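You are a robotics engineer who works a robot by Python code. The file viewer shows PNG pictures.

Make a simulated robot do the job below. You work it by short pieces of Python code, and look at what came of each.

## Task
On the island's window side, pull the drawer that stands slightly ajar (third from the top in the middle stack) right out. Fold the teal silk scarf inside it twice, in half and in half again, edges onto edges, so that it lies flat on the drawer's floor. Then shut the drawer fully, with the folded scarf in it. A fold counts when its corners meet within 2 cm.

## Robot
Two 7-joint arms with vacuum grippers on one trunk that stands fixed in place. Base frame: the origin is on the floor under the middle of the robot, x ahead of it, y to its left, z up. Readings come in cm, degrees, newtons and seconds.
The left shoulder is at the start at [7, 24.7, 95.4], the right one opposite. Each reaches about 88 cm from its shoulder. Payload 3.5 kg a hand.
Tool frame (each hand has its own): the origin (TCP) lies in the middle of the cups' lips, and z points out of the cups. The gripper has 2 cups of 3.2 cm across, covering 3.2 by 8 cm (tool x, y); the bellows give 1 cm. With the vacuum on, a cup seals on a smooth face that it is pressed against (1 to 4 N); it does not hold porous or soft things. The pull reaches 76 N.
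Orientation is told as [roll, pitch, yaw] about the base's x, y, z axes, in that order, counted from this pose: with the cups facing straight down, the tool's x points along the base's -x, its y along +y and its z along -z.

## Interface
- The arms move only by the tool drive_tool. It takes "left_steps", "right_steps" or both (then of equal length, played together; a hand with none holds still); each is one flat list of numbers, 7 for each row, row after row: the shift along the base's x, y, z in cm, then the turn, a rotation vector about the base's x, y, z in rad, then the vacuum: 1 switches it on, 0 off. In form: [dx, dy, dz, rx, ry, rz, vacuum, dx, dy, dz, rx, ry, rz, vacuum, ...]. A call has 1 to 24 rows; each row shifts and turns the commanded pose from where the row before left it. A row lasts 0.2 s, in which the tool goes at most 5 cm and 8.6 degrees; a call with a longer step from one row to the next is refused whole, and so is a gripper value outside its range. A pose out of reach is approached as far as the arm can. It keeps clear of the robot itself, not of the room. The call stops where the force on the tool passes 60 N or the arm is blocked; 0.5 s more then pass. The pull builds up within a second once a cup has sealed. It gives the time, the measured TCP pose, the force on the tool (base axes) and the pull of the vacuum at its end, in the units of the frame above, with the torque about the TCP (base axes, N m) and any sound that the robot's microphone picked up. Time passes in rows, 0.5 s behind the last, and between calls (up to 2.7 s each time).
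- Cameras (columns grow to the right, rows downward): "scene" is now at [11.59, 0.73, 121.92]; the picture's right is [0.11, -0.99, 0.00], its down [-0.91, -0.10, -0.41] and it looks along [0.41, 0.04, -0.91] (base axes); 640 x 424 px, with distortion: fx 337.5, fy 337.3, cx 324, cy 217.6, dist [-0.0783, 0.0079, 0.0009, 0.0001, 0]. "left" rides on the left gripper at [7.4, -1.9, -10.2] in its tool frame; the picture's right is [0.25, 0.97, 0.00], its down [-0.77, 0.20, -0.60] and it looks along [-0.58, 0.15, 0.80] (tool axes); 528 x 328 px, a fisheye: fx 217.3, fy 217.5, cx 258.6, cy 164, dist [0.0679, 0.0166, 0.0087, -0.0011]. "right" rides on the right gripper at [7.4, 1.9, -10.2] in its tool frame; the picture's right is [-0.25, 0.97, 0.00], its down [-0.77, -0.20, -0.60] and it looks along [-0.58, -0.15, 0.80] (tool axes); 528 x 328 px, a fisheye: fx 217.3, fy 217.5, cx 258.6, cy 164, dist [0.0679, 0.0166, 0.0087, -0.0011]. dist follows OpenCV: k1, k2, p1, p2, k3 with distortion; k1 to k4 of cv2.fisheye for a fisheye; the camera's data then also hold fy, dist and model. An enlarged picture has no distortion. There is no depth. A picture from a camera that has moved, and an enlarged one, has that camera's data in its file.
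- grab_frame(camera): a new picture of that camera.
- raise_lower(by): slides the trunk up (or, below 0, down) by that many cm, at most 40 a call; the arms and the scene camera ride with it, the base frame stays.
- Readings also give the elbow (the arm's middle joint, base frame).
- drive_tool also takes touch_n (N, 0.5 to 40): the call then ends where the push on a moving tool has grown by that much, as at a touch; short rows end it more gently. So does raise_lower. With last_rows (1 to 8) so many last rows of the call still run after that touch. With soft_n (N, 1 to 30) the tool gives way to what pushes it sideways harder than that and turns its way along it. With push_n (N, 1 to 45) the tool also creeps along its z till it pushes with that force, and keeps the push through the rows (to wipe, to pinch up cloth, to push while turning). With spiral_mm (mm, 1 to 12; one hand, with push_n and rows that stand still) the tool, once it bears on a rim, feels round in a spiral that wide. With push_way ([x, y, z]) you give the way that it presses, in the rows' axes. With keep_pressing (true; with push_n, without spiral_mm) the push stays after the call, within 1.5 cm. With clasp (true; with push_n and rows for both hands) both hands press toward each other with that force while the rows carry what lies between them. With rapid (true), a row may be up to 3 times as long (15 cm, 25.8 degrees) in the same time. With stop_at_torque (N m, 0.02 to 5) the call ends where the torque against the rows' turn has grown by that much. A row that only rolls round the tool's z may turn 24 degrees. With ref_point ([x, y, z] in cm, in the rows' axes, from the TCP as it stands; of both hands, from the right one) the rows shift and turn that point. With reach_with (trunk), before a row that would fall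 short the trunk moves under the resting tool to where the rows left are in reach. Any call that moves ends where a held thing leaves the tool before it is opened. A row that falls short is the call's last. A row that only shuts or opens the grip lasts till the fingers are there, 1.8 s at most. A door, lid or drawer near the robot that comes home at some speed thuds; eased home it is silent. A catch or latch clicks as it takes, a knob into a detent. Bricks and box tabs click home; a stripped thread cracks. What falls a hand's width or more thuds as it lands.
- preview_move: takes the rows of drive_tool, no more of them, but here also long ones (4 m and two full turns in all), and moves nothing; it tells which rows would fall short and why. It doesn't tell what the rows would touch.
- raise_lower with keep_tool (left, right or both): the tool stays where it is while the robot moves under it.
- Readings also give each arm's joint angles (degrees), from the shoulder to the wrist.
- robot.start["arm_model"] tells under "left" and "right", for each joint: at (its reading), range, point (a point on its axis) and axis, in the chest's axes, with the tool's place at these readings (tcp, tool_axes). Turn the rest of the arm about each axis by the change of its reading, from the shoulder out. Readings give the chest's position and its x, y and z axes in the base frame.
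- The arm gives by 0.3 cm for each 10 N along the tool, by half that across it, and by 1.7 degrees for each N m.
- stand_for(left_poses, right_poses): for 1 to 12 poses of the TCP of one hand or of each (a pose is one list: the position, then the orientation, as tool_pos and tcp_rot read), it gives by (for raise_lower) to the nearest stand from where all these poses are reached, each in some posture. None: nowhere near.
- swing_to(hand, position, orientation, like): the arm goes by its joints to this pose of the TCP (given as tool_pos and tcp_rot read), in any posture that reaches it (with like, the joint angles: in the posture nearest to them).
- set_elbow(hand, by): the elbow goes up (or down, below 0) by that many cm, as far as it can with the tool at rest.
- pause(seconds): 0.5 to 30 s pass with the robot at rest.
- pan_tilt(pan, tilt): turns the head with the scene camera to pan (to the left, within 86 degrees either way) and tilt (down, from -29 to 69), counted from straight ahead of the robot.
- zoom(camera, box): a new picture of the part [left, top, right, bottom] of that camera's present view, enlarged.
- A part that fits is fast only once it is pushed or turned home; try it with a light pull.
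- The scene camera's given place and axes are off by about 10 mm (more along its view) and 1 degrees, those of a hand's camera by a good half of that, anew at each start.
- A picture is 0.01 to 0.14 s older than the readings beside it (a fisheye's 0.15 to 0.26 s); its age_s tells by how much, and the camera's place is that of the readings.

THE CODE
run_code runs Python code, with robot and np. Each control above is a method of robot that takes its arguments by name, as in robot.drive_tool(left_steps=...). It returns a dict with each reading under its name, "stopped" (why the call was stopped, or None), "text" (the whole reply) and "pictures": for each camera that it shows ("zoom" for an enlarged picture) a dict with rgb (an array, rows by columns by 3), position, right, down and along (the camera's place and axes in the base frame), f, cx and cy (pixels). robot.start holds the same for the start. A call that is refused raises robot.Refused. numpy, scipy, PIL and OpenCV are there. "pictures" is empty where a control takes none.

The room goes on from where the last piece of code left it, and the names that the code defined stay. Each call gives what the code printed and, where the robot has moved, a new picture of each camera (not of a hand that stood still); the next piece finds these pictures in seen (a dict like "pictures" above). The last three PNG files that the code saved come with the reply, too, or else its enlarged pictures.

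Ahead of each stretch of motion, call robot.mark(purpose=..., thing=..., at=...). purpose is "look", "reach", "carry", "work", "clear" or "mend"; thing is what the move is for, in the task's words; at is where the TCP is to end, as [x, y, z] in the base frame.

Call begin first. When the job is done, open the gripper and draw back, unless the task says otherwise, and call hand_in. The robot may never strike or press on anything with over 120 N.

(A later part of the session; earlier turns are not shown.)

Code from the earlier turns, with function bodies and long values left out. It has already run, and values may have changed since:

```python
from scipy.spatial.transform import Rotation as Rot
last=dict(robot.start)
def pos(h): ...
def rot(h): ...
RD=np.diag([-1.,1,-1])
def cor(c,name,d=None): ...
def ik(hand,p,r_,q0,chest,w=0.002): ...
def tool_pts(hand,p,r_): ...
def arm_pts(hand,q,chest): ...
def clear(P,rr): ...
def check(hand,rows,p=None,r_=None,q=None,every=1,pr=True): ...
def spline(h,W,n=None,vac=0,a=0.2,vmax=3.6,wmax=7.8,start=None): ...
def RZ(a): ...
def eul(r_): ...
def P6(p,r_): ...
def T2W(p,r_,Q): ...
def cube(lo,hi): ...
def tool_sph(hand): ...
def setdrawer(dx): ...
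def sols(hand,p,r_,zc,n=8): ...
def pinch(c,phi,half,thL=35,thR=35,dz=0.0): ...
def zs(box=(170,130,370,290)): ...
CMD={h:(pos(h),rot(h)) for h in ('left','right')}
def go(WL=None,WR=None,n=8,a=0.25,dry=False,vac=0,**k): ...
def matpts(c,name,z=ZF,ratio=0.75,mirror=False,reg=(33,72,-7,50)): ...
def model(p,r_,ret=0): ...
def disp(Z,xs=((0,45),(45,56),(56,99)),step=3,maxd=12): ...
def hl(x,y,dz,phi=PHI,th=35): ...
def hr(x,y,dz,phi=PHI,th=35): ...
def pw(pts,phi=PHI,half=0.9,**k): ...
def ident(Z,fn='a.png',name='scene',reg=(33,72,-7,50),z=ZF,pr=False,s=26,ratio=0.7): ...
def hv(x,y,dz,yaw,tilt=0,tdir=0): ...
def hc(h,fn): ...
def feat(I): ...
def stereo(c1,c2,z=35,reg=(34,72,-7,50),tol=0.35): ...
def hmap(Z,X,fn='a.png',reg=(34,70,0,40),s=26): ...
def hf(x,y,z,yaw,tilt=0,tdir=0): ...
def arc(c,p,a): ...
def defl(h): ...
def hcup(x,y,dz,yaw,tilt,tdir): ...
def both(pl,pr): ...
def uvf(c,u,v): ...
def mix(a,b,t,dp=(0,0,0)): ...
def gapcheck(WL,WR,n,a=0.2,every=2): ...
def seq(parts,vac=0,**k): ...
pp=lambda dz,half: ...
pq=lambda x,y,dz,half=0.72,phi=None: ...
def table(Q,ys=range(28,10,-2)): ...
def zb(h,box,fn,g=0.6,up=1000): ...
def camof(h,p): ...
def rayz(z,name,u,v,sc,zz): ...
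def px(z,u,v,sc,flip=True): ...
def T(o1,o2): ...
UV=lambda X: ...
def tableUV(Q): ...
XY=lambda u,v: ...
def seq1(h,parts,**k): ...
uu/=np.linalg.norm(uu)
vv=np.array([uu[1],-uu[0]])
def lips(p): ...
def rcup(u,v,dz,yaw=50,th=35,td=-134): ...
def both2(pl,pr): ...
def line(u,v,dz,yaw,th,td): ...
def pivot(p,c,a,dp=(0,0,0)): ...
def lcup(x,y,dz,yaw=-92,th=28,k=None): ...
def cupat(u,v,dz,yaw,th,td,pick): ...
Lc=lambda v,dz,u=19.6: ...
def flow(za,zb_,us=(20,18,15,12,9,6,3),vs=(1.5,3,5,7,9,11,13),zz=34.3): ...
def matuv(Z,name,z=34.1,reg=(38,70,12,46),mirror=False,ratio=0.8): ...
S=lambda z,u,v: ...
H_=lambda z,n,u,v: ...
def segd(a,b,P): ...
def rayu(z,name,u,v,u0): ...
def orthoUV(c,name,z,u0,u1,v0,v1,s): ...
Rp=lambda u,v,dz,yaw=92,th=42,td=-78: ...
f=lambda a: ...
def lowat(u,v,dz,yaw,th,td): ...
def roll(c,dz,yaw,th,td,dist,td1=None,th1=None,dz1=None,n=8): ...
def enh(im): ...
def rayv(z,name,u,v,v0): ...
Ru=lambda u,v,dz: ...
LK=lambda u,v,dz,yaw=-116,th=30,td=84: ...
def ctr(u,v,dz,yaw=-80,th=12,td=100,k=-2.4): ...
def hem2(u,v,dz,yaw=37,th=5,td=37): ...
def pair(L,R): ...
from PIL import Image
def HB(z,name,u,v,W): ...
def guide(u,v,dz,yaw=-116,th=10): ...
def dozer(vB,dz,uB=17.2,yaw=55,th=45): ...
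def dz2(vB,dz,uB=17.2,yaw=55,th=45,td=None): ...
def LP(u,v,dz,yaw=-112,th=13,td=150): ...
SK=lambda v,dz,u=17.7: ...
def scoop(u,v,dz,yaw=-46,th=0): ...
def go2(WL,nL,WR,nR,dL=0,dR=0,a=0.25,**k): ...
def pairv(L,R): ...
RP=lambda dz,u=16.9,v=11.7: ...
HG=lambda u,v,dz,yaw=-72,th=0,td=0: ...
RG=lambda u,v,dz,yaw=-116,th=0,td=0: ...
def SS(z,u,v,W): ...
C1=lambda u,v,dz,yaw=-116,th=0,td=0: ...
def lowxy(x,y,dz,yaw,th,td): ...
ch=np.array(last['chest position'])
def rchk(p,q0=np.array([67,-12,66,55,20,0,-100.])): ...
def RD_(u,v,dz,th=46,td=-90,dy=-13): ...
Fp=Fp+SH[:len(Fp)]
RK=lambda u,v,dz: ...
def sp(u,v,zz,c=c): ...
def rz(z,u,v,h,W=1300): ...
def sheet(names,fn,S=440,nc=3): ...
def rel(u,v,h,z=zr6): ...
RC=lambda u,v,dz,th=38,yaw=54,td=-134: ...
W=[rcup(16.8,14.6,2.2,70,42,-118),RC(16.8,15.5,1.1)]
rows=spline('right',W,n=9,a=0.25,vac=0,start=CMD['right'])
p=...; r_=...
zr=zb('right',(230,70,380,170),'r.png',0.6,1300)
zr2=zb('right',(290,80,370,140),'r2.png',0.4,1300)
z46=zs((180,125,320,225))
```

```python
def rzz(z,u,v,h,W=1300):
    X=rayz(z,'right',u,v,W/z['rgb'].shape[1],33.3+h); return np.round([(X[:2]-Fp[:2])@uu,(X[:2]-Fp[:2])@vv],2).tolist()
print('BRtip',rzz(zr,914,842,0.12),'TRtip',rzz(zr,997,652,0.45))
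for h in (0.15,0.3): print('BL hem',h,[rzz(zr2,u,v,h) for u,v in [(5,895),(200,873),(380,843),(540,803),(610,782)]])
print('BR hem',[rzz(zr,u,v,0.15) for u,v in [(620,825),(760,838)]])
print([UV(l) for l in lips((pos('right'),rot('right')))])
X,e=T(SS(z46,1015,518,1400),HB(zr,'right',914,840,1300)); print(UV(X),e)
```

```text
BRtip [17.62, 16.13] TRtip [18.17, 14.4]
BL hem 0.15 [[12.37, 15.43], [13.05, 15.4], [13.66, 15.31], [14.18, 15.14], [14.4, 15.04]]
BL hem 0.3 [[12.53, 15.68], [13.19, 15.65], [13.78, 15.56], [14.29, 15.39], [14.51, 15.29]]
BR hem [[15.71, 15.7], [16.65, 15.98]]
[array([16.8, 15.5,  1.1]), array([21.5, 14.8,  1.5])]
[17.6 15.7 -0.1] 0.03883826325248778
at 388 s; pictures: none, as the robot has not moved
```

```python
def LD(u,v,dz,yaw=-46,th=0,td=0,k=None):
    p=hv(0,0,dz,yaw,th,td); cs=[p[0]+p[1].apply([0,s,0]) for s in (2.4,-2.4)]
    c=min(cs,key=lambda q:q[:2]@vv) if k is None else cs[k]
    return (p[0]+np.r_[XY(u,v)-c[:2],0],p[1])
for yawL in (-46,-20,-70):
  for (u,v),yaw,th,td in [((18,4.8),86,48,-104),((18,4.8),78,48,-112),((17.6,5.2),90,52,-100),((17.6,5.2),84,44,-106)]:
    R_=lowat(u,v,-0.45,yaw,th,td); print(yawL,(u,v),yaw,th,td,[UV(l).tolist() for l in lips(R_)],'cam',UV(camof('right',R_)))
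    pair(LD(16.3,14.0,-0.3,yawL),R_)
```

```text
-46 (18, 4.8) 86 48 -104 [[18.0, 4.8, -0.4], [21.7, 1.8, 0.3]] cam [25.5 13.4  2.3]
gap 1.0 (30, 28) L (5.7, 'h2', 11) [ 80.  19.  64.  80.  59.   4. -74.] 0.0 R (2.5, 'cab', 8) [ 64. -23.  46.  15.   2. -27. -96.] 2.4
-46 (18, 4.8) 78 48 -112 [[18.0, 4.8, -0.4], [22.1, 2.4, 0.3]] cam [24.3 14.4  2.3]
gap 0.4 (30, 28) L (5.7, 'h2', 11) [ 80.  19.  64.  80.  59.   4. -74.] 0.0 R (3.9, 'cab', 8) [ 64. -23.  48.  16.   4. -21. -93.] 1.4
-46 (17.6, 5.2) 90 52 -100 [[17.6, 5.2, -0.4], [21.1, 2.0, 0.3]] cam [25.8 13.4  1.5]
gap 1.7 (11, 6) L (5.7, 'h2', 11) [ 80.  19.  64.  80.  59.   4. -74.] 0.0 R (3.1, 'cab', 8) [  62.  -23.   50.   12.    0.  -32. -102.] 2.4
-46 (17.6, 5.2) 84 44 -106 [[17.6, 5.2, -0.4], [21.4, 2.3, 0.2]] cam [24.7 13.9  3.1]
gap 0.0 (30, 28) L (5.7, 'h2', 11) [ 80.  19.  64.  80.  59.   4. -74.] 0.0 R (2.5, 'cab', 8) [ 66. -23.  46.  19.   6. -24. -95.] 2.2
-20 (18, 4.8) 86 48 -104 [[18.0, 4.8, -0.4], [21.7, 1.8, 0.3]] cam [25.5 13.4  2.3]
gap 0.2 (30, 29) L (4.8, 'h2', 11) [ 78.  18.  69.  76.  63.   6. -51.] 0.0 R (2.5, 'cab', 8) [ 64. -23.  46.  15.   2. -27. -96.] 2.4
-20 (18, 4.8) 78 48 -112 [[18.0, 4.8, -0.4], [22.1, 2.4, 0.3]] cam [24.3 14.4  2.3]
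gap -0.8 (11, 6) L (4.8, 'h2', 11) [ 78.  18.  69.  76.  63.   6. -51.] 0.0 R (3.9, 'cab', 8) [ 64. -23.  48.  16.   4. -21. -93.] 1.4
-20 (17.6, 5.2) 90 52 -100 [[17.6, 5.2, -0.4], [21.1, 2.0, 0.3]] cam [25.8 13.4  1.5]
gap -0.0 (11, 6) L (4.8, 'h2', 11) [ 78.  18.  69.  76.  63.   6. -51.] 0.0 R (3.1, 'cab', 8) [  62.  -23.   50.   12.    0.  -32. -102.] 2.4
-20 (17.6, 5.2) 84 44 -106 [[17.6, 5.2, -0.4], [21.4, 2.3, 0.2]] cam [24.7 13.9  3.1]
gap -0.9 (30, 29) L (4.8, 'h2', 11) [ 78.  18.  69.  76.  63.   6. -51.] 0.0 R (2.5, 'cab', 8) [ 66. -23.  46.  19.   6. -24. -95.] 2.2
-70 (18, 4.8) 86 48 -104 [[18.0, 4.8, -0.4], [21.7, 1.8, 0.3]] cam [25.5 13.4  2.3]
gap 2.0 (30, 28) L (6.3, 'h2', 11) [ 83.  19.  59.  82.  56.   3. -96.] 0.0 R (2.5, 'cab', 8) [ 64. -23.  46.  15.   2. -27. -96.] 2.4
-70 (18, 4.8) 78 48 -112 [[18.0, 4.8, -0.4], [22.1, 2.4, 0.3]] cam [24.3 14.4  2.3]
gap 1.3 (30, 28) L (6.3, 'h2', 11) [ 83.  19.  59.  82.  56.   3. -96.] 0.0 R (3.9, 'cab', 8) [ 64. -23.  48.  16.   4. -21. -93.] 1.4
-70 (17.6, 5.2) 90 52 -100 [[17.6, 5.2, -0.4], [21.1, 2.0, 0.3]] cam [25.8 13.4  1.5]
gap 2.8 (30, 28) L (6.3, 'h2', 11) [ 83.  19.  59.  82.  56.   3. -96.] 0.0 R (3.1, 'cab', 8) [  62.  -23.   50.   12.    0.  -32. -102.] 2.4
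-70 (17.6, 5.2) 84 44 -106 [[17.6, 5.2, -0.4], [21.4, 2.3, 0.2]] cam [24.7 13.9  3.1]
gap 1.0 (30, 28) L (6.3, 'h2', 11) [ 83.  19.  59.  82.  56.   3. -96.] 0.0 R (2.5, 'cab', 8) [ 66. -23.  46.  19.   6. -24. -95.] 2.2
at 388 s; pictures: none, as the robot has not moved
```

```python
def pv(L,R):
    o={}
    for h,p in (('left',L),('right',R)):
        q,e=ik(h,*p,np.array(last[h+'_joint angles']),ch); A,a_=tool_pts(h,*p); B,b_=arm_pts(h,q,ch); o[h]=(np.vstack([A,B]),np.r_[a_,b_],min(clear(A,a_),clear(B,b_)),e,q)
    D=np.linalg.norm(o['left'][0][:,None]-o['right'][0][None],axis=2)-o['left'][1][:,None]-o['right'][1][None]; i=np.unravel_index(D.argmin(),D.shape)
    return D.min(),tuple(int(k) for k in i),o['left'][2],o['right'][2],o['left'][3],o['right'][3],o['left'][4],o['right'][4]
mv=lambda P,s:(P[0]+np.r_[s,0],P[1])
res=[]
for s in [(-2,-3),(-3,-4),(-3,-6),(-4,-3),(-4,-5),(-1,-6)]:
  for yawL in (-70,-90):
    for th,td in [(44,-90),(44,-80),(38,-85),(48,-95)]:
      R_=mv(lowat(17.8,4.8,-0.45,td+190,th,td),s)
      a=pv(mv(LD(16.3,14.0,-0.3,yawL),s),R_); b=pv(mv(LD(16.5,17.8,0,yawL),s),R_)
      res.append((min(a[0],b[0],a[3][0]+0.5,a[2][0],b[2][0])-5*a[5],s,yawL,th,td,round(a[0],1),round(b[0],1),b[1],a[3],round(a[5],1),np.round(a[7]).tolist()))
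for x in sorted(res,key=lambda x:-x[0])[:14]: print(x[1:])
```

```text
((-4, -5), -90, 48, -95, np.float64(4.4), np.float64(3.7), (28, 23), (2.9, 'wallR', 10), np.float64(0.0), [67.0, -14.0, 57.0, 29.0, 10.0, -31.0, -115.0])
((-3, -6), -90, 48, -95, np.float64(4.1), np.float64(3.2), (28, 23), (2.5, 'wallR', 10), np.float64(0.0), [66.0, -14.0, 55.0, 25.0, 8.0, -34.0, -113.0])
((-4, -3), -90, 48, -95, np.float64(4.0), np.float64(3.0), (28, 23), (4.0, 'cab', 17), np.float64(0.0), [64.0, -20.0, 50.0, 18.0, 5.0, -36.0, -108.0])
((-4, -5), -70, 48, -95, np.float64(3.7), np.float64(2.9), (28, 23), (2.9, 'wallR', 10), np.float64(0.0), [67.0, -14.0, 57.0, 29.0, 10.0, -31.0, -115.0])
((-3, -6), -70, 48, -95, np.float64(3.3), np.float64(2.3), (28, 23), (2.5, 'wallR', 10), np.float64(0.0), [66.0, -14.0, 55.0, 25.0, 8.0, -34.0, -113.0])
((-4, -3), -70, 48, -95, np.float64(3.3), np.float64(2.2), (28, 23), (4.0, 'cab', 17), np.float64(0.0), [64.0, -20.0, 50.0, 18.0, 5.0, -36.0, -108.0])
((-4, -5), -90, 44, -90, np.float64(3.3), np.float64(1.9), (28, 23), (2.6, 'cab', 17), np.float64(0.0), [65.0, -21.0, 43.0, 15.0, 4.0, -42.0, -106.0])
((-3, -4), -90, 48, -95, np.float64(3.7), np.float64(2.3), (29, 23), (3.2, 'wallR', 10), np.float64(0.1), [62.0, -22.0, 45.0, 11.0, 1.0, -41.0, -103.0])
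((-4, -5), -70, 44, -90, np.float64(2.6), np.float64(1.1), (28, 23), (2.6, 'cab', 17), np.float64(0.0), [65.0, -21.0, 43.0, 15.0, 4.0, -42.0, -106.0])
((-3, -4), -70, 48, -95, np.float64(3.0), np.float64(1.5), (29, 23), (3.2, 'wallR', 10), np.float64(0.1), [62.0, -22.0, 45.0, 11.0, 1.0, -41.0, -103.0])
((-3, -6), -90, 44, -90, np.float64(3.1), np.float64(1.4), (28, 23), (1.9, 'cab', 8), np.float64(0.2), [64.0, -21.0, 40.0, 11.0, 0.0, -45.0, -102.0])
((-3, -6), -70, 44, -90, np.float64(2.3), np.float64(0.6), (28, 23), (1.9, 'cab', 8), np.float64(0.2), [64.0, -21.0, 40.0, 11.0, 0.0, -45.0, -102.0])
((-4, -3), -90, 44, -90, np.float64(3.4), np.float64(2.2), (28, 23), (2.7, 'cab', 8), np.float64(0.7), [64.0, -23.0, 39.0, 14.0, 0.0, -41.0, -100.0])
((-1, -6), -90, 48, -95, np.float64(3.2), np.float64(1.8), (29, 23), (1.9, 'cab', 8), np.float64(0.7), [63.0, -20.0, 45.0, 10.0, 0.0, -42.0, -103.0])
at 388 s; pictures: none, as the robot has not moved
```

```python
def camz(P,h='right'): A,a_=tool_pts(h,*P); return A[9,2]-33.3
res=[]
for s in [(-3.8,-5),(-4.2,-4.5),(-4.2,-5.5)]:
  for th,td in [(46,-95),(46,-100),(46,-105),(44,-100),(44,-105),(42,-105),(44,-110)]:
      R_=mv(lowat(17.8,5.0,-0.45,td+189,th,td),s)
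      a=pv(mv(LD(16.3,14.0,-0.3,-90),s),R_); b=pv(mv(LD(16.5,17.8,0,-90),s),R_)
      print(s,th,td,'gap %.1f %.1f'%(a[0],b[0]),b[1],a[3],'err %.1f'%a[5],np.round(a[7]),'camz %.1f'%camz(R_),'L',b[2])
```

```text
(-3.8, -5) 46 -95 gap 4.0 3.2 (28, 23) (3.6, 'wallR', 10) err 0.0 [  68.  -15.   56.   28.   11.  -31. -113.] camz 2.9 L (6.8, 'front', 17)
(-3.8, -5) 46 -100 gap 3.7 3.5 (29, 24) (3.4, 'wallR', 10) err 0.0 [  68.  -12.   61.   35.   14.  -23. -113.] camz 2.9 L (6.8, 'front', 17)
(-3.8, -5) 46 -105 gap 3.2 3.2 (30, 26) (3.2, 'wallR', 10) err 0.0 [  68.   -9.   64.   41.   15.  -15. -112.] camz 2.9 L (6.8, 'front', 17)
(-3.8, -5) 44 -100 gap 3.2 3.0 (29, 24) (4.2, 'wallR', 10) err 0.0 [  69.  -13.   60.   34.   15.  -23. -112.] camz 3.3 L (6.8, 'front', 17)
(-3.8, -5) 44 -105 gap 2.8 2.8 (29, 26) (4.0, 'wallR', 10) err 0.0 [  69.  -10.   63.   40.   17.  -15. -111.] camz 3.3 L (6.8, 'front', 17)
(-3.8, -5) 42 -105 gap 2.4 2.3 (28, 24) (4.8, 'wallR', 10) err 0.0 [  69.  -12.   63.   38.   19.  -16. -111.] camz 3.7 L (6.8, 'front', 17)
(-3.8, -5) 44 -110 gap 2.2 2.3 (30, 27) (3.8, 'wallR', 10) err 0.0 [  68.   -8.   66.   44.   17.   -8. -109.] camz 3.3 L (6.8, 'front', 17)
(-4.2, -4.5) 46 -95 gap 4.1 3.4 (28, 23) (3.8, 'wallR', 10) err 0.0 [  68.  -15.   56.   29.   12.  -30. -113.] camz 2.9 L (6.4, 'front', 17)
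(-4.2, -4.5) 46 -100 gap 3.8 3.6 (29, 24) (3.6, 'wallR', 10) err 0.0 [  68.  -12.   61.   36.   14.  -22. -113.] camz 2.9 L (6.4, 'front', 17)
(-4.2, -4.5) 46 -105 gap 3.2 3.3 (30, 26) (3.4, 'wallR', 10) err 0.0 [  68.   -9.   64.   41.   15.  -14. -112.] camz 2.9 L (6.4, 'front', 17)
(-4.2, -4.5) 44 -100 gap 3.3 3.1 (28, 24) (4.4, 'wallR', 10) err 0.0 [  69.  -13.   60.   35.   16.  -22. -112.] camz 3.3 L (6.4, 'front', 17)
(-4.2, -4.5) 44 -105 gap 2.8 2.9 (29, 26) (4.2, 'wallR', 10) err 0.0 [  68.  -11.   64.   40.   17.  -14. -111.] camz 3.3 L (6.4, 'front', 17)
(-4.2, -4.5) 42 -105 gap 2.4 2.4 (28, 24) (5.0, 'wallR', 10) err 0.0 [  69.  -12.   63.   39.   19.  -15. -110.] camz 3.7 L (6.4, 'front', 17)
(-4.2, -4.5) 44 -110 gap 2.2 2.3 (30, 27) (4.0, 'wallR', 10) err 0.0 [  68.   -9.   66.   44.   17.   -8. -109.] camz 3.3 L (6.4, 'front', 17)
(-4.2, -5.5) 46 -95 gap 4.2 3.7 (27, 23) (3.3, 'wallR', 10) err 0.0 [  68.  -12.   58.   33.   13.  -28. -115.] camz 2.9 L (6.4, 'front', 17)
(-4.2, -5.5) 46 -100 gap 3.8 3.7 (29, 24) (3.1, 'wallR', 10) err 0.0 [  68.  -10.   62.   39.   14.  -21. -114.] camz 2.9 L (6.4, 'front', 17)
(-4.2, -5.5) 46 -105 gap 3.3 3.3 (30, 27) (2.9, 'wallR', 10) err 0.0 [  68.   -7.   65.   44.   15.  -13. -112.] camz 2.9 L (6.4, 'front', 17)
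(-4.2, -5.5) 44 -100 gap 3.4 3.3 (28, 24) (3.9, 'wallR', 10) err 0.0 [  69.  -11.   61.   38.   16.  -21. -113.] camz 3.3 L (6.4, 'front', 17)
(-4.2, -5.5) 44 -105 gap 2.9 3.0 (29, 26) (3.7, 'wallR', 10) err 0.0 [  69.   -9.   64.   43.   17.  -14. -112.] camz 3.3 L (6.4, 'front', 17)
(-4.2, -5.5) 42 -105 gap 2.5 2.6 (28, 24) (4.5, 'wallR', 10) err 0.0 [  69.  -10.   64.   42.   19.  -14. -111.] camz 3.7 L (6.4, 'front', 17)
(-4.2, -5.5) 44 -110 gap 2.2 2.4 (30, 27) (3.5, 'wallR', 10) err 0.0 [  68.   -7.   66.   47.   17.   -7. -109.] camz 3.3 L (6.4, 'front', 17)
at 388 s; pictures: none, as the robot has not moved
```

```python
s=np.array([-3.3,-4.2])
RA=lambda dz,u=17.8,v=5.0: lowat(u,v,dz,89,46,-100)
WR=[RC(17.2,15.0,2.6,39,58,-130),mv(lowat(17.8,7.0,2.9,84,45,-105),s),mv(RA(2.3),s)]
WL=[mv(CMD['left'],s)]
gapcheck(WL,WR,10,a=0.25,every=1)
print(pv(mv(LD(16.3,14.0,-0.3,-90),s),mv(RA(-0.45),s)))
```

```text
1 [55.4 31.8 33. ] [56.6 14.9 36.1] gap 9.8 (4.1, 'h2', 13) (6.0, 'wallR', 10) err 0.0 0.0
2 [55.2 31.4 33. ] [57.1 15.1 37.2] gap 9.2 (4.3, 'h2', 13) (6.8, 'wallR', 10) err 0.0 0.0
3 [54.7 30.9 33. ] [57.6 15.3 37.4] gap 8.7 (4.7, 'h2', 13) (6.6, 'wallR', 10) err 0.0 0.0
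4 [54.3 30.3 33. ] [58.1 15.6 37.5] gap 8.2 (5.1, 'h2', 13) (6.3, 'wallR', 13) err 0.0 0.0
5 [53.9 29.8 33. ] [58.5 15.9 37.6] gap 7.8 (5.4, 'h2', 13) (5.8, 'wallR', 13) err 0.0 0.0
6 [53.4 29.2 33. ] [58.9 16.2 37.7] gap 7.5 (5.8, 'h2', 13) (5.5, 'wallR', 13) err 0.0 0.0
7 [53.  28.7 33. ] [59.4 16.7 37.7] gap 7.3 (6.2, 'h2', 13) (5.4, 'wallR', 13) err 0.0 0.0
8 [52.6 28.1 33. ] [60.2 17.4 37.6] gap 7.2 (6.5, 'h2', 13) (5.0, 'cab', 17) err 0.0 0.0
9 [52.3 27.8 33. ] [61.  18.3 37.3] gap 7.2 (6.7, 'h2', 13) (3.6, 'cab', 17) err 0.0 0.0
10 [52.2 27.7 33. ] [61.3 18.7 37.1] gap 7.2 (6.8, 'h2', 13) (3.2, 'cab', 17) err 0.0 0.0
every row is in reach
(np.float64(3.4566234149400525), (30, 27), (9.9, 'front', 17), (3.9, 'wallR', 10), np.float64(0.0009854789561987494), np.float64(0.0041453969217303726), array([  83.91,   15.96,   56.09,   88.78,   54.31,    5.14, -107.05]), array([  67.22,  -14.79,   58.27,   29.34,   12.53,  -25.84, -111.21]))
at 388 s; pictures: scene
```

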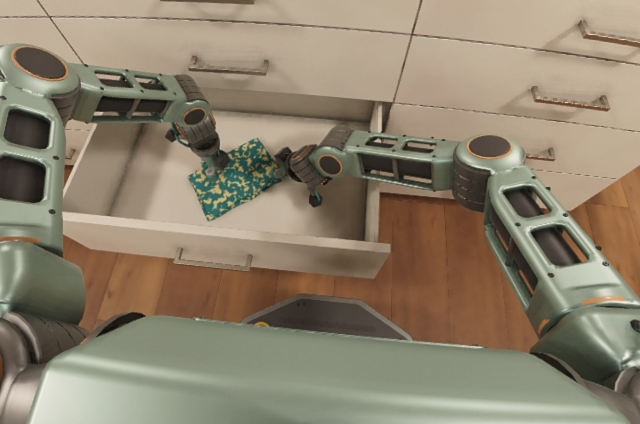

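```python
robot.mark(purpose='mend',thing='teal silk scarf',at=list(map(float,WL[-1][0])))
r=go2(WL,9,WR,10,dL=2,dR=0)
Fp_old=Fp.copy(); Fp=Fp+np.r_[s,0][:len(Fp)]
z47=zs((190,135,330,235))
Image.fromarray(z47['rgb']).resize((1400,1400*z47['rgb'].shape[0]//z47['rgb'].shape[1]),Image.LANCZOS).save('s.png')
zr=zb('right',(290,0,470,160),'r.png',0.55,1300)
```

```text
t 390.5 stopped None chest [0.04, -0.01, 80.38] []
  left [52.18, 27.74, 33.12] [0.0, -0.2, -115.7] F [-0.4, 1.1, 2.7] T [0.0, 0.04, 0.01] pull 0.1 q [89.8, 30.2, 44.5, 86.6, 44.3, -2.5, -148.2] el [39.26, 40.77, 77.99]
  right [61.22, 18.64, 37.16] [-9.1, -45.6, 92.7] F [-0.2, -0.1, 0.2] T [0.03, -0.03, 0.03] pull 0.1 q [70.5, -10.7, 65.8, 38.5, 18.5, -20.8, -115.2] el [39.01, -15.26, 67.57]
at 390 s; pictures: scene, right, left, s.png, r.png
```

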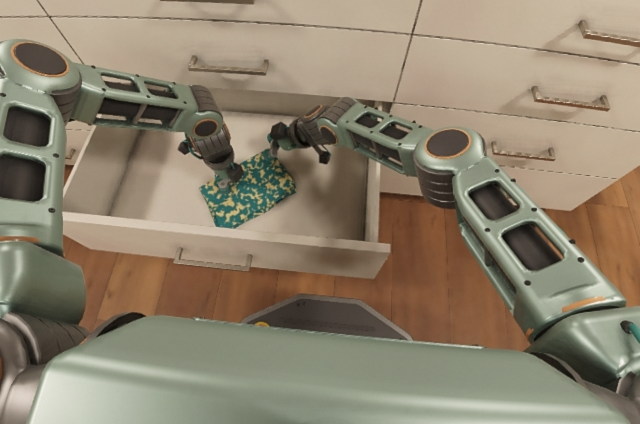

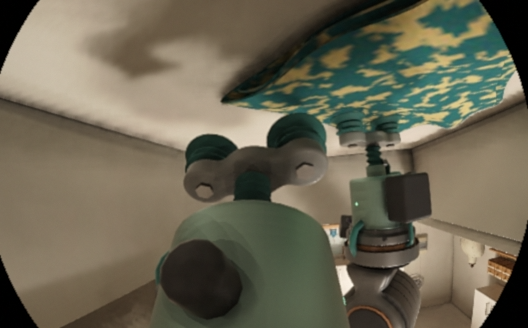

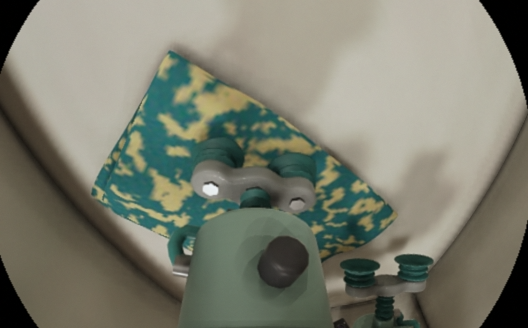

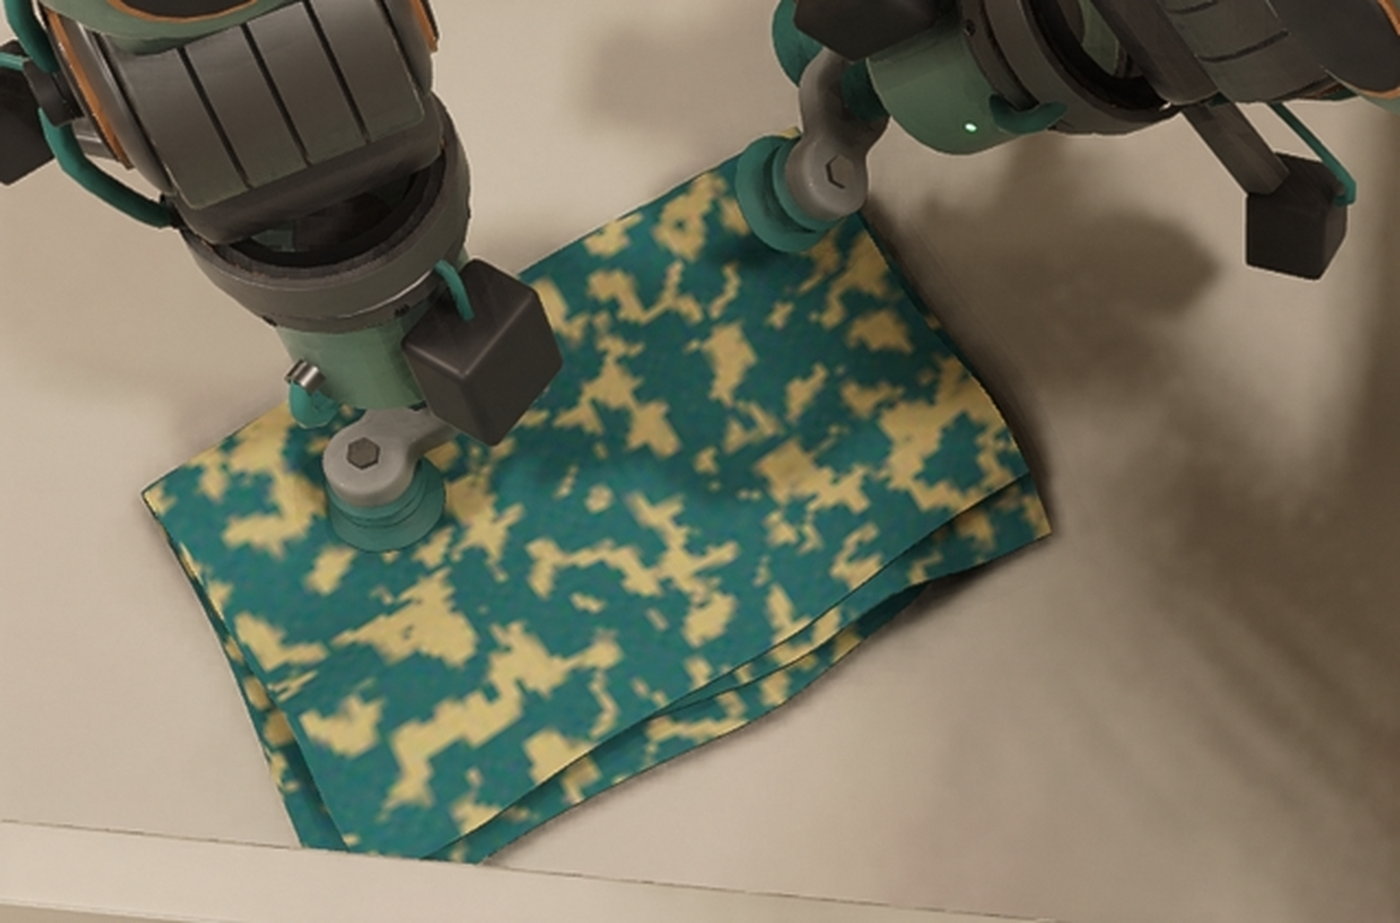

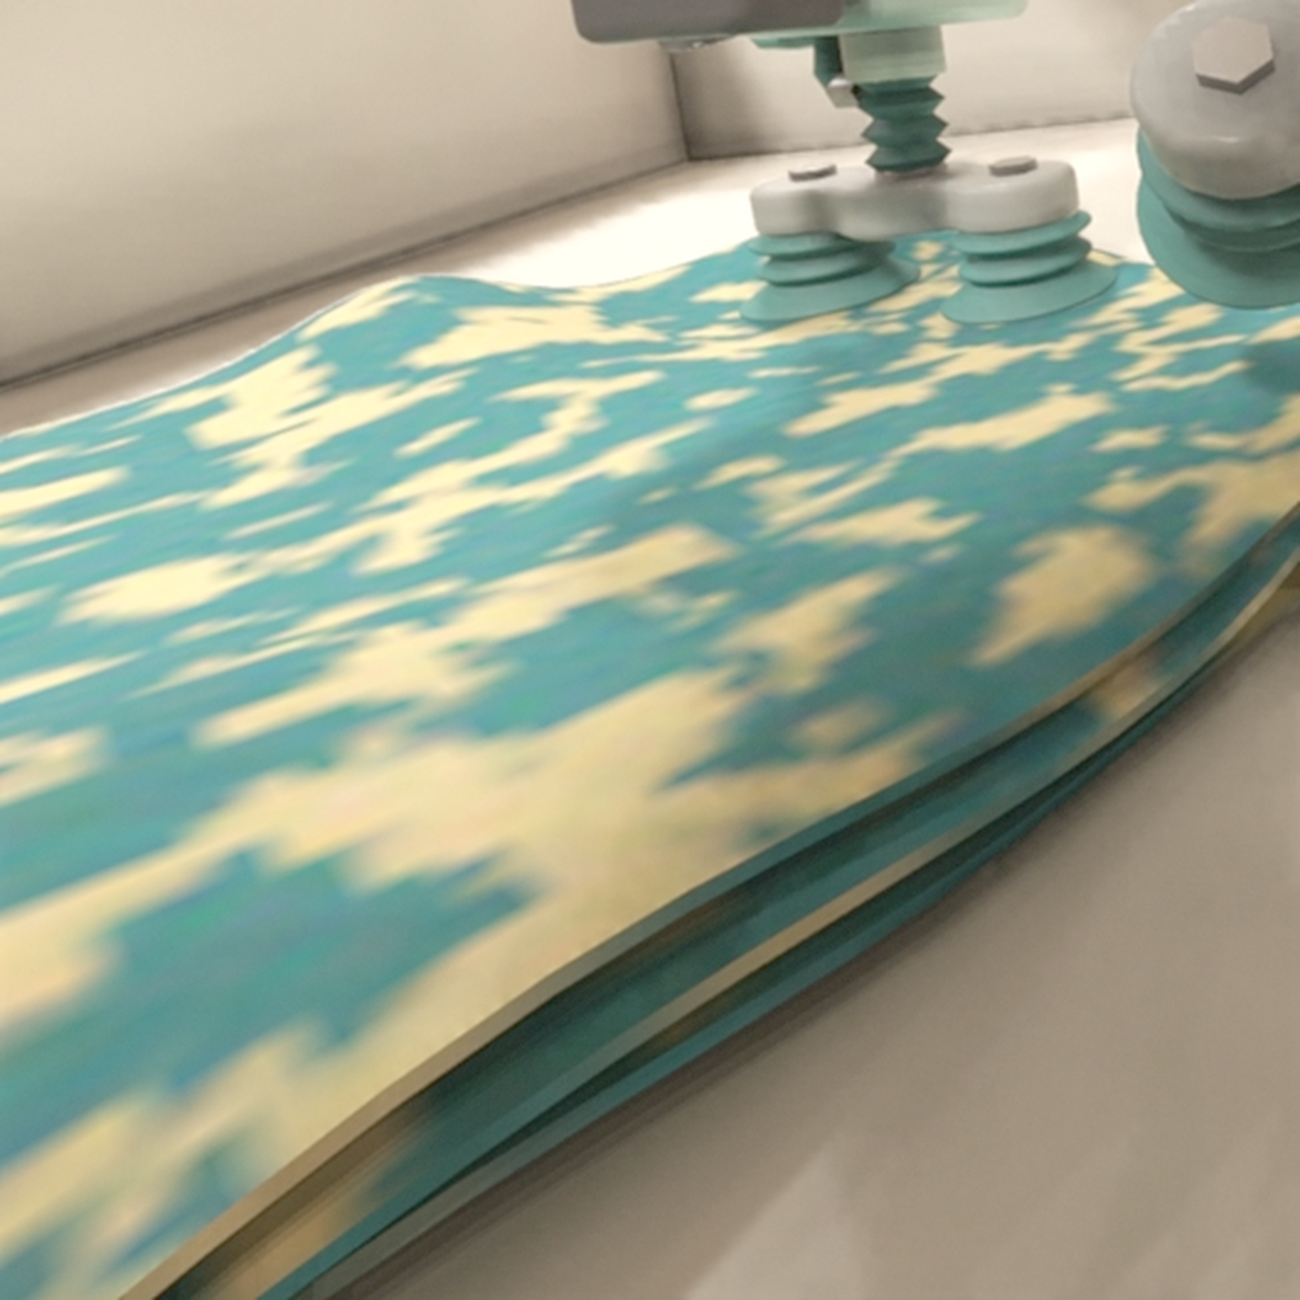

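```python
c=cor(z47,'scene')
print('BR',sp(1050,533,33.4,c),'TR',sp(1029,474,33.7,c),'F',sp(141,492,33.9,c))
def pix(P,X,h='right'):
    M=P[1].as_matrix()@RD; o=camof(h,P); s_=1 if h=='right' else -1
    R=M@np.array([[-0.25*s_,0.97,0],[-0.77,-0.2*s_,-0.6],[-0.58,-0.15*s_,0.8]]).T; d=R.T@(X-o)
    th=np.arctan2(np.hypot(d[0],d[1]),d[2]); td=th*(1+0.0679*th**2+0.0166*th**4+0.0087*th**6); return np.round(np.array([258.6,164])+217.4*td*d[:2]/np.hypot(d[0],d[1])),round(217.4*td)
for v,th,td in [(5.0,46,-100),(6.2,46,-100),(6.2,46,-94),(6.2,47,-90),(6.5,47,-94)]:
    R_=lowat(17.6,v,-0.45,td+189,th,td); a=pv(LD(16.3,14.0,-0.3,-90),R_); b=pv(LD(16.5,17.8,0,-90),R_)
    print(v,th,td,'gap %.1f %.1f'%(a[0],b[0]),b[1],a[3],'err %.1f'%a[5],np.round(a[7]),'camz %.1f'%camz(R_),[pix(R_,np.r_[XY(*c_),33.5]) for c_ in [(17.7,15.8),(16.5,13.5)]])
```

```text
BR [17.6 15.5  0.1] TR [18.2 13.8  0.4] F [-1.5 -0.6  0.6]
5.0 46 -100 gap 3.3 2.9 (29, 24) (4.2, 'wallR', 10) err 0.0 [  66.  -15.   63.   29.   16.  -25. -116.] camz 2.9 [(array([581.,  51.]), 342), (array([494.,  90.]), 247)]
6.2 46 -100 gap 3.7 3.5 (30, 26) (3.5, 'wallR', 10) err 0.0 [  67.  -11.   65.   37.   17.  -20. -117.] camz 2.9 [(array([533.,  66.]), 291), (array([459., 100.]), 210)]
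6.2 46 -94 gap 4.0 3.6 (29, 24) (3.9, 'wallR', 10) err 0.0 [  67.  -14.   61.   29.   16.  -30. -119.] camz 2.9 [(array([528.,  78.]), 283), (array([458., 105.]), 208)]
6.2 47 -90 gap 4.2 3.1 (28, 23) (3.3, 'cab', 17) err 0.0 [  65.  -18.   55.   20.   12.  -39. -118.] camz 2.7 [(array([524.,  88.]), 276), (array([457., 111.]), 205)]
6.5 47 -94 gap 4.4 4.0 (29, 24) (3.3, 'wallR', 10) err 0.0 [  67.  -13.   62.   31.   16.  -29. -120.] camz 2.7 [(array([519.,  84.]), 272), (array([451., 109.]), 200)]
at 390 s; pictures: none, as the robot has not moved
```

```python
for v,th,td,dy in [(6.3,46,-98,18),(6.3,46,-98,26),(6.3,48,-100,26),(6.3,48,-102,34)]:
    R_=lowat(17.6,v,-0.45,td+180+dy,th,td); a=pv(LD(16.3,13.8,-0.3,-90),R_); b=pv(LD(16.5,17.6,0,-90),R_)
    print(v,th,td,dy,'gap %.1f %.1f'%(a[0],b[0]),a[1],b[1],a[3],'err %.1f'%a[5],np.round(a[7]),'camz %.1f'%camz(R_),UV(camof('right',R_)),[pix(R_,np.r_[XY(*c_),33.5]) for c_ in [(17.6,15.6),(16.5,13.3)]])
```

```text
6.3 46 -98 18 gap 3.6 3.4 (30, 28) (29, 26) (3.8, 'wallR', 10) err 0.0 [  69.  -12.   61.   36.   14.  -23. -123.] camz 3.1 [26.6 13.3  2.9] [(array([523., 106.]), 271), (array([455., 124.]), 200)]
6.3 46 -98 26 gap 3.3 3.2 (30, 28) (29, 26) (4.0, 'wallR', 10) err 0.0 [  69.  -12.   58.   38.   12.  -23. -128.] camz 3.5 [27.1 12.4  3.3] [(array([521., 132.]), 265), (array([455., 142.]), 198)]
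6.3 48 -100 26 gap 3.4 3.4 (6, 6) (30, 27) (3.1, 'wallR', 10) err 0.0 [  69.  -10.   60.   40.   10.  -20. -128.] camz 3.1 [26.9 12.9  2.9] [(array([524., 136.]), 267), (array([456., 144.]), 199)]
6.3 48 -102 34 gap 3.0 3.0 (6, 6) (30, 27) (3.3, 'wallR', 10) err 0.0 [  70.   -9.   57.   43.    8.  -17. -132.] camz 3.5 [27.2 12.4  3.3] [(array([522., 157.]), 263), (array([457., 159.]), 198)]
at 390 s; pictures: none, as the robot has not moved
```

```python
RA=lambda dz,u=17.6,v=6.2: lowat(u,v,dz,104,47,-98)
WR=[RA(1.5),RA(-0.45)]
L0=CMD['left']
WL=[(L0[0]+[0,0,1.6],L0[1]),LD(9.5,8.5,3.6,-108),LD(14.5,16,3.4,-95),LD(16.4,17.9,1.6,-90),LD(16.4,17.9,0.0,-90)]
print([UV(L0[0]+L0[1].apply([0,k,0])) for k in (2.4,-2.4)])
for P in WL: print([UV(P[0]+P[1].apply([0,k,0])).tolist() for k in (2.4,-2.4)])
gapcheck(WL,WR,16,a=0.25,every=2)
```

```text
[array([ 8.4,  1.9, -0.2]), array([ 3.9,  3.6, -0.2])]
[[8.4, 1.9, 1.4], [3.9, 3.6, 1.4]]
[[9.5, 8.5, 3.7], [5.3, 10.8, 3.7]]
[[14.5, 16.0, 3.5], [10.9, 19.2, 3.5]]
[[16.4, 17.9, 1.7], [13.1, 21.4, 1.7]]
[[16.4, 17.9, 0.1], [13.1, 21.4, 0.1]]
2 [52.2 27.7 34.2] [61.2 18.7 37.1] gap 7.2 (6.8, 'h2', 13) (3.2, 'cab', 17) err 0.0 0.0
4 [51.4 26.8 35.8] [60.9 18.6 37.1] gap 6.6 (7.5, 'h2', 14) (3.5, 'cab', 17) err 0.0 0.0
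6 [48.6 23.1 36.9] [60.5 18.5 37.1] gap 5.8 (10.0, 'h2', 13) (3.7, 'cab', 17) err 0.0 0.0
8 [47.3 19.4 37. ] [60.3 18.5 37. ] gap 5.7 (9.0, 'front', 12) (3.9, 'cab', 17) err 0.0 0.0
10 [46.4 15.4 36.9] [60.2 18.4 36.8] gap 6.5 (8.0, 'front', 12) (4.0, 'cab', 17) err 0.0 0.0
12 [46.  11.6 36.5] [60.1 18.4 36.5] gap 5.2 (7.7, 'front', 12) (4.1, 'cab', 17) err 0.0 0.0
14 [46.   9.8 34.5] [60.1 18.4 35.2] gap 3.7 (7.3, 'front', 17) (3.8, 'wallR', 10) err 0.0 0.0
16 [46.   9.8 33.4] [60.1 18.4 34.8] gap 3.6 (7.1, 'front', 17) (3.5, 'wallR', 10) err 0.0 0.0
every row is in reach
at 390 s; pictures: scene
```

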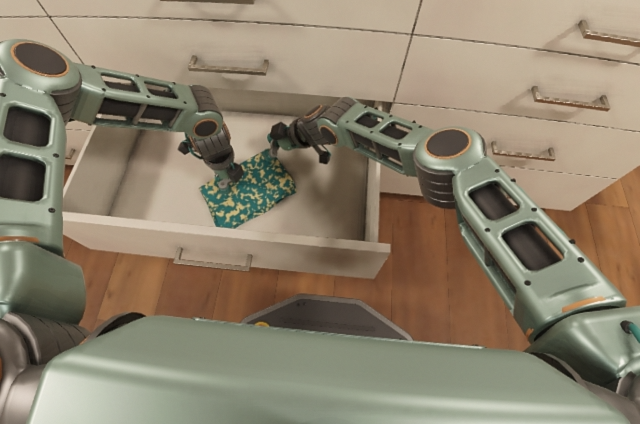

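```python
robot.mark(purpose='mend',thing='teal silk scarf',at=list(map(float,WL[-1][0])))
r=go2(WL,16,[RA(1.7),RA(1.0),RA(-0.45)],9,dL=2,dR=0)
zr=zb('right',(400,70,528,190),'r.png',0.55,1200)
zl=zb('left',(230,60,380,200),'l.png',0.6,1000)
z48=zs((190,135,330,235))
Image.fromarray(z48['rgb']).resize((1400,1400*z48['rgb'].shape[0]//z48['rgb'].shape[1]),Image.LANCZOS).save('s.png')
```

```text
t 394.3 stopped None chest [-0.09, -0.0, 80.08] []
  left [45.81, 9.85, 33.25] [-0.1, -0.2, -89.9] F [0.3, -0.8, 0.3] T [0.03, 0.02, 0.0] pull 0.3 q [84.3, 13.5, 55.9, 93.7, 54.7, 7.6, -100.4] el [41.97, 30.51, 74.94]
  right [60.17, 18.27, 34.91] [-21.6, -43.1, 112.5] F [0.6, 0.9, 3.7] T [-0.06, 0.06, 0.02] pull 0.1 q [69.1, -11.2, 59.2, 37.3, 11.5, -23.8, -124.6] el [39.05, -14.98, 66.25]
at 394 s; pictures: scene, right, left, r.png, l.png, s.png
```

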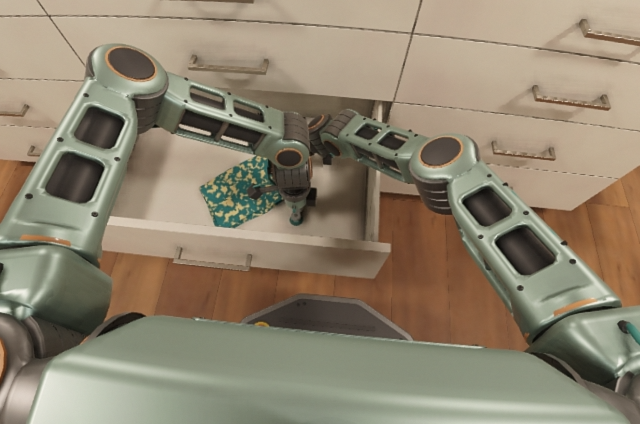

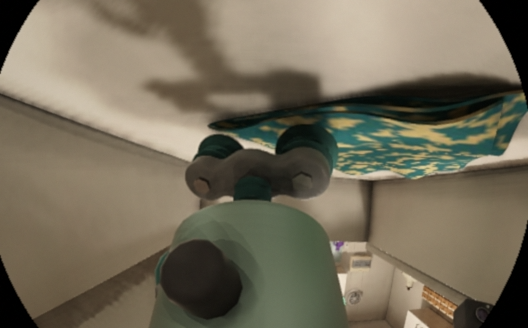

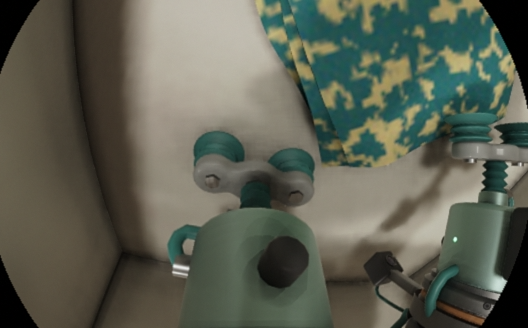

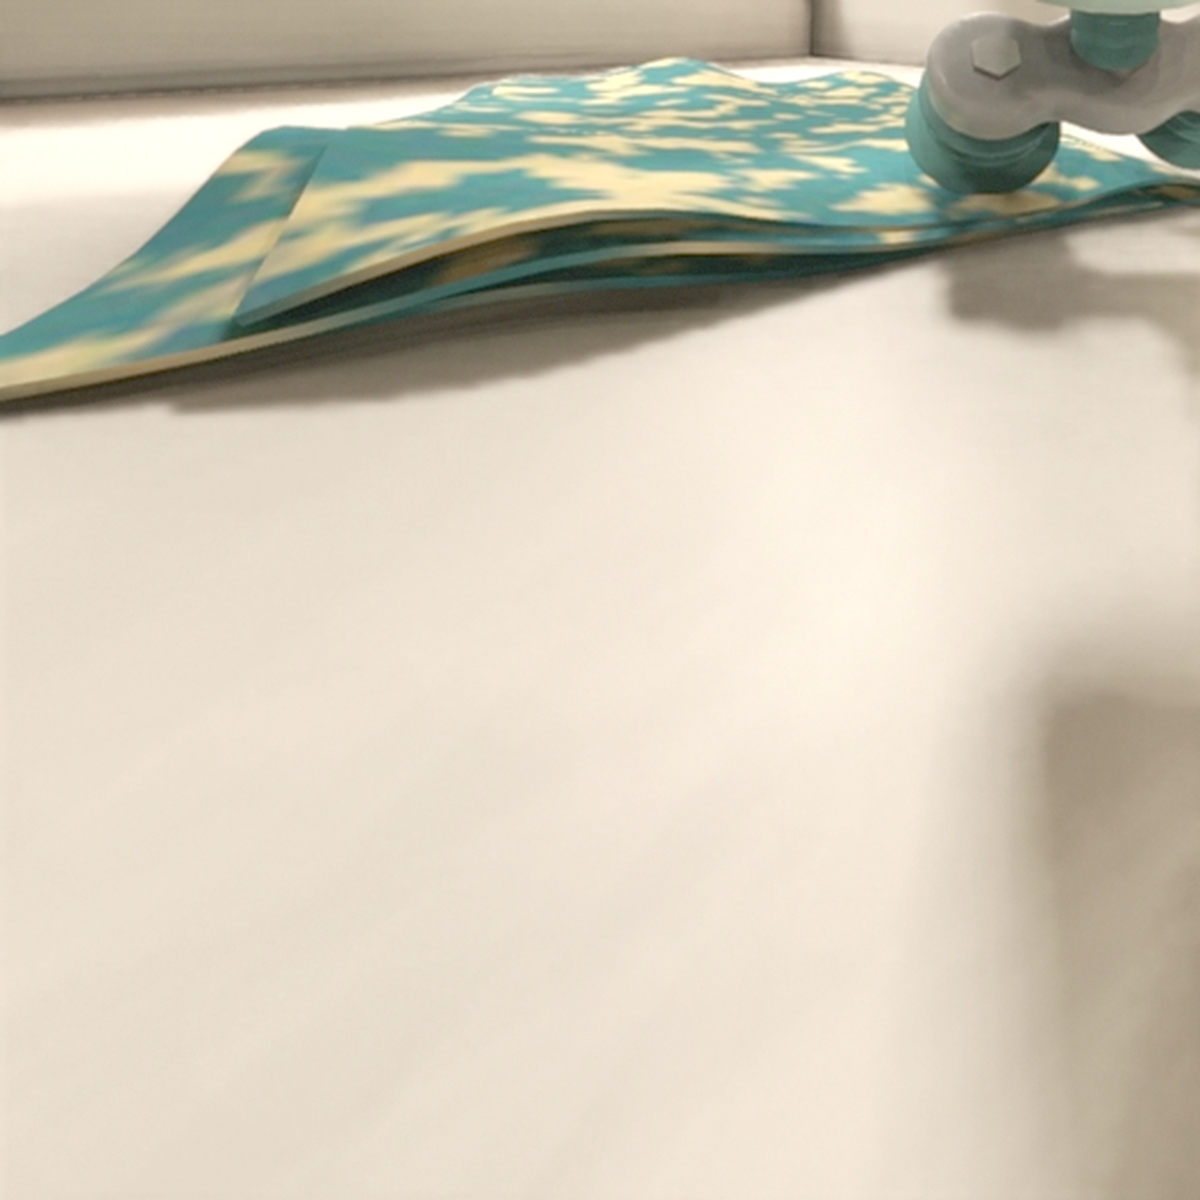

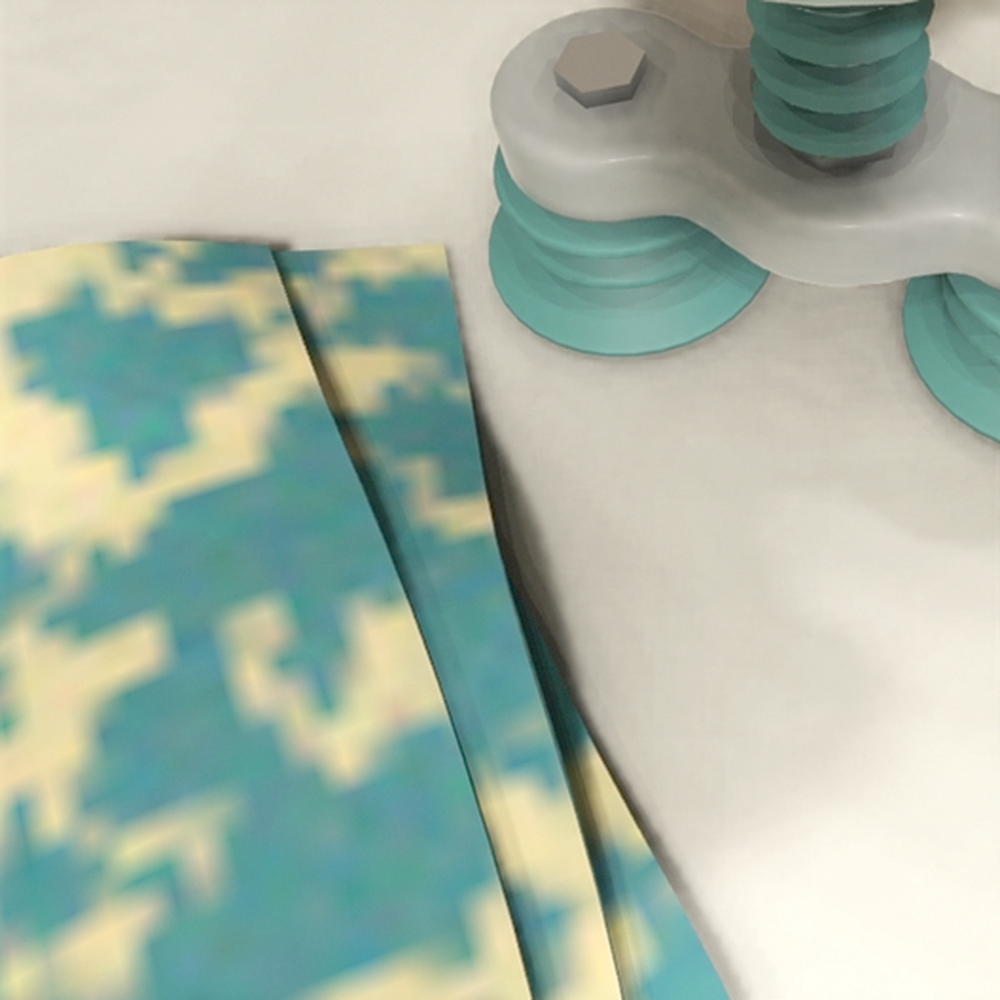

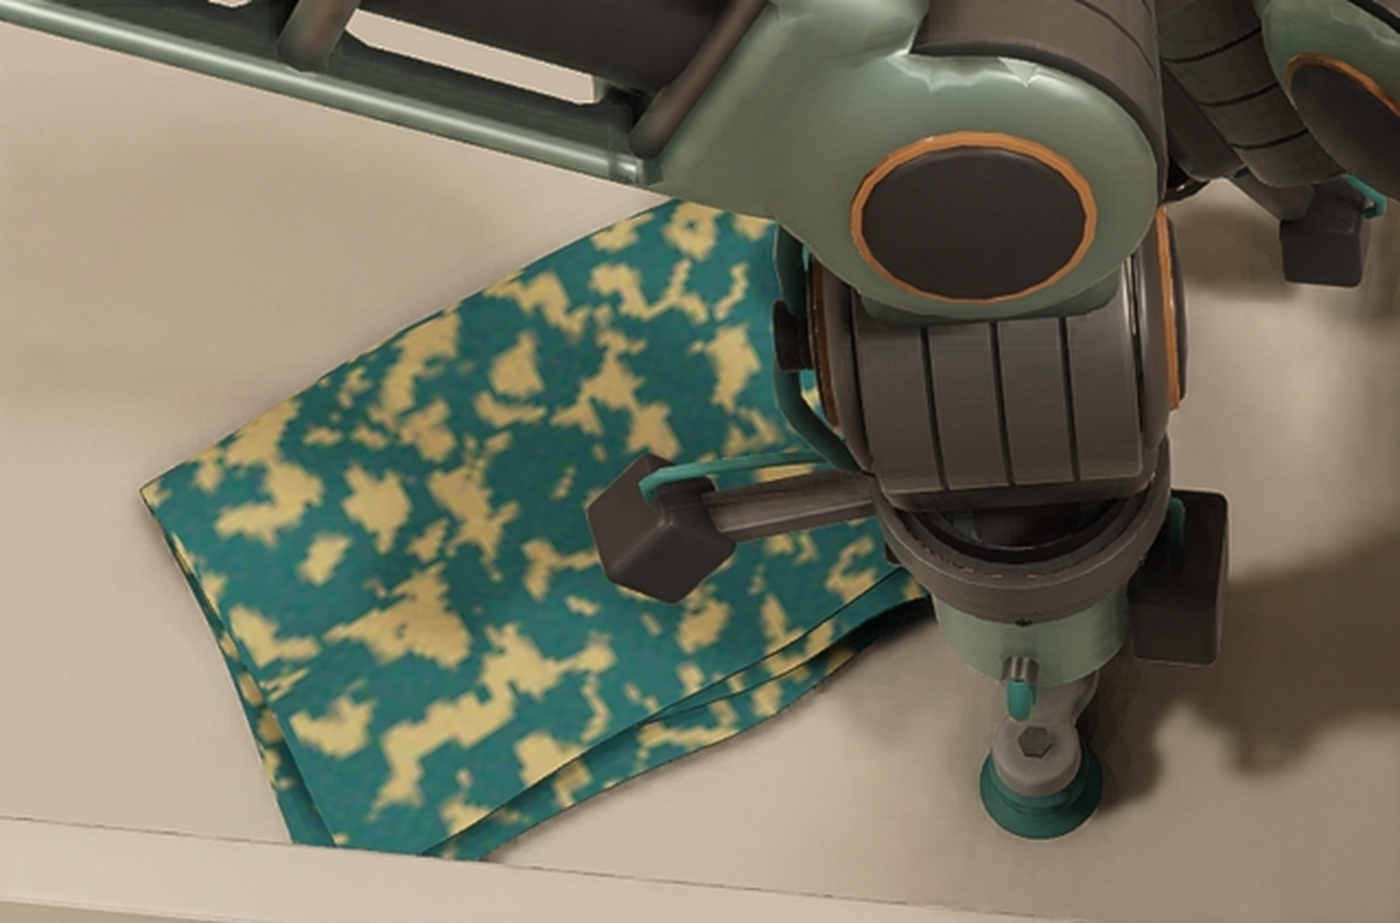

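```python
def lz(z,u,v,h,W=1000):
    X=rayz(z,'left',u,v,W/z['rgb'].shape[1],33.3+h); return np.round([(X[:2]-Fp[:2])@uu,(X[:2]-Fp[:2])@vv],2).tolist()
print('BR tip',lz(zl,444,244,0.1),'hem',lz(zl,473,400,0.15),lz(zl,497,540,0.6),'TR tip',lz(zl,272,249,0.4))
print('cup rim',[lz(zl,*p,0.0) for p in [(489,255),(530,330),(620,355),(720,325),(768,272)]])
print('BL hem',[lz(zl,*p,0.2) for p in [(520,590),(580,720),(650,850),(725,990)]])
print([UV(pos('left')+rot('left').apply([0,k,0])) for k in (2.4,-2.4)])
zr2=zb('right',(380,80,470,140),'r.png',0.4,1300)
```

```text
BR tip [17.25, 16.34] hem [15.13, 15.95] [13.32, 15.64] TR tip [17.83, 14.69]
cup rim [[16.94, 16.74], [15.77, 16.77], [15.01, 17.48], [14.84, 18.56], [15.21, 19.34]]
BL hem [[12.98, 15.64], [11.63, 15.68], [10.39, 15.78], [9.22, 15.87]]
[array([16.2, 18. , -0.1]), array([12.9, 21.5, -0. ])]
at 394 s; pictures: r.png
```

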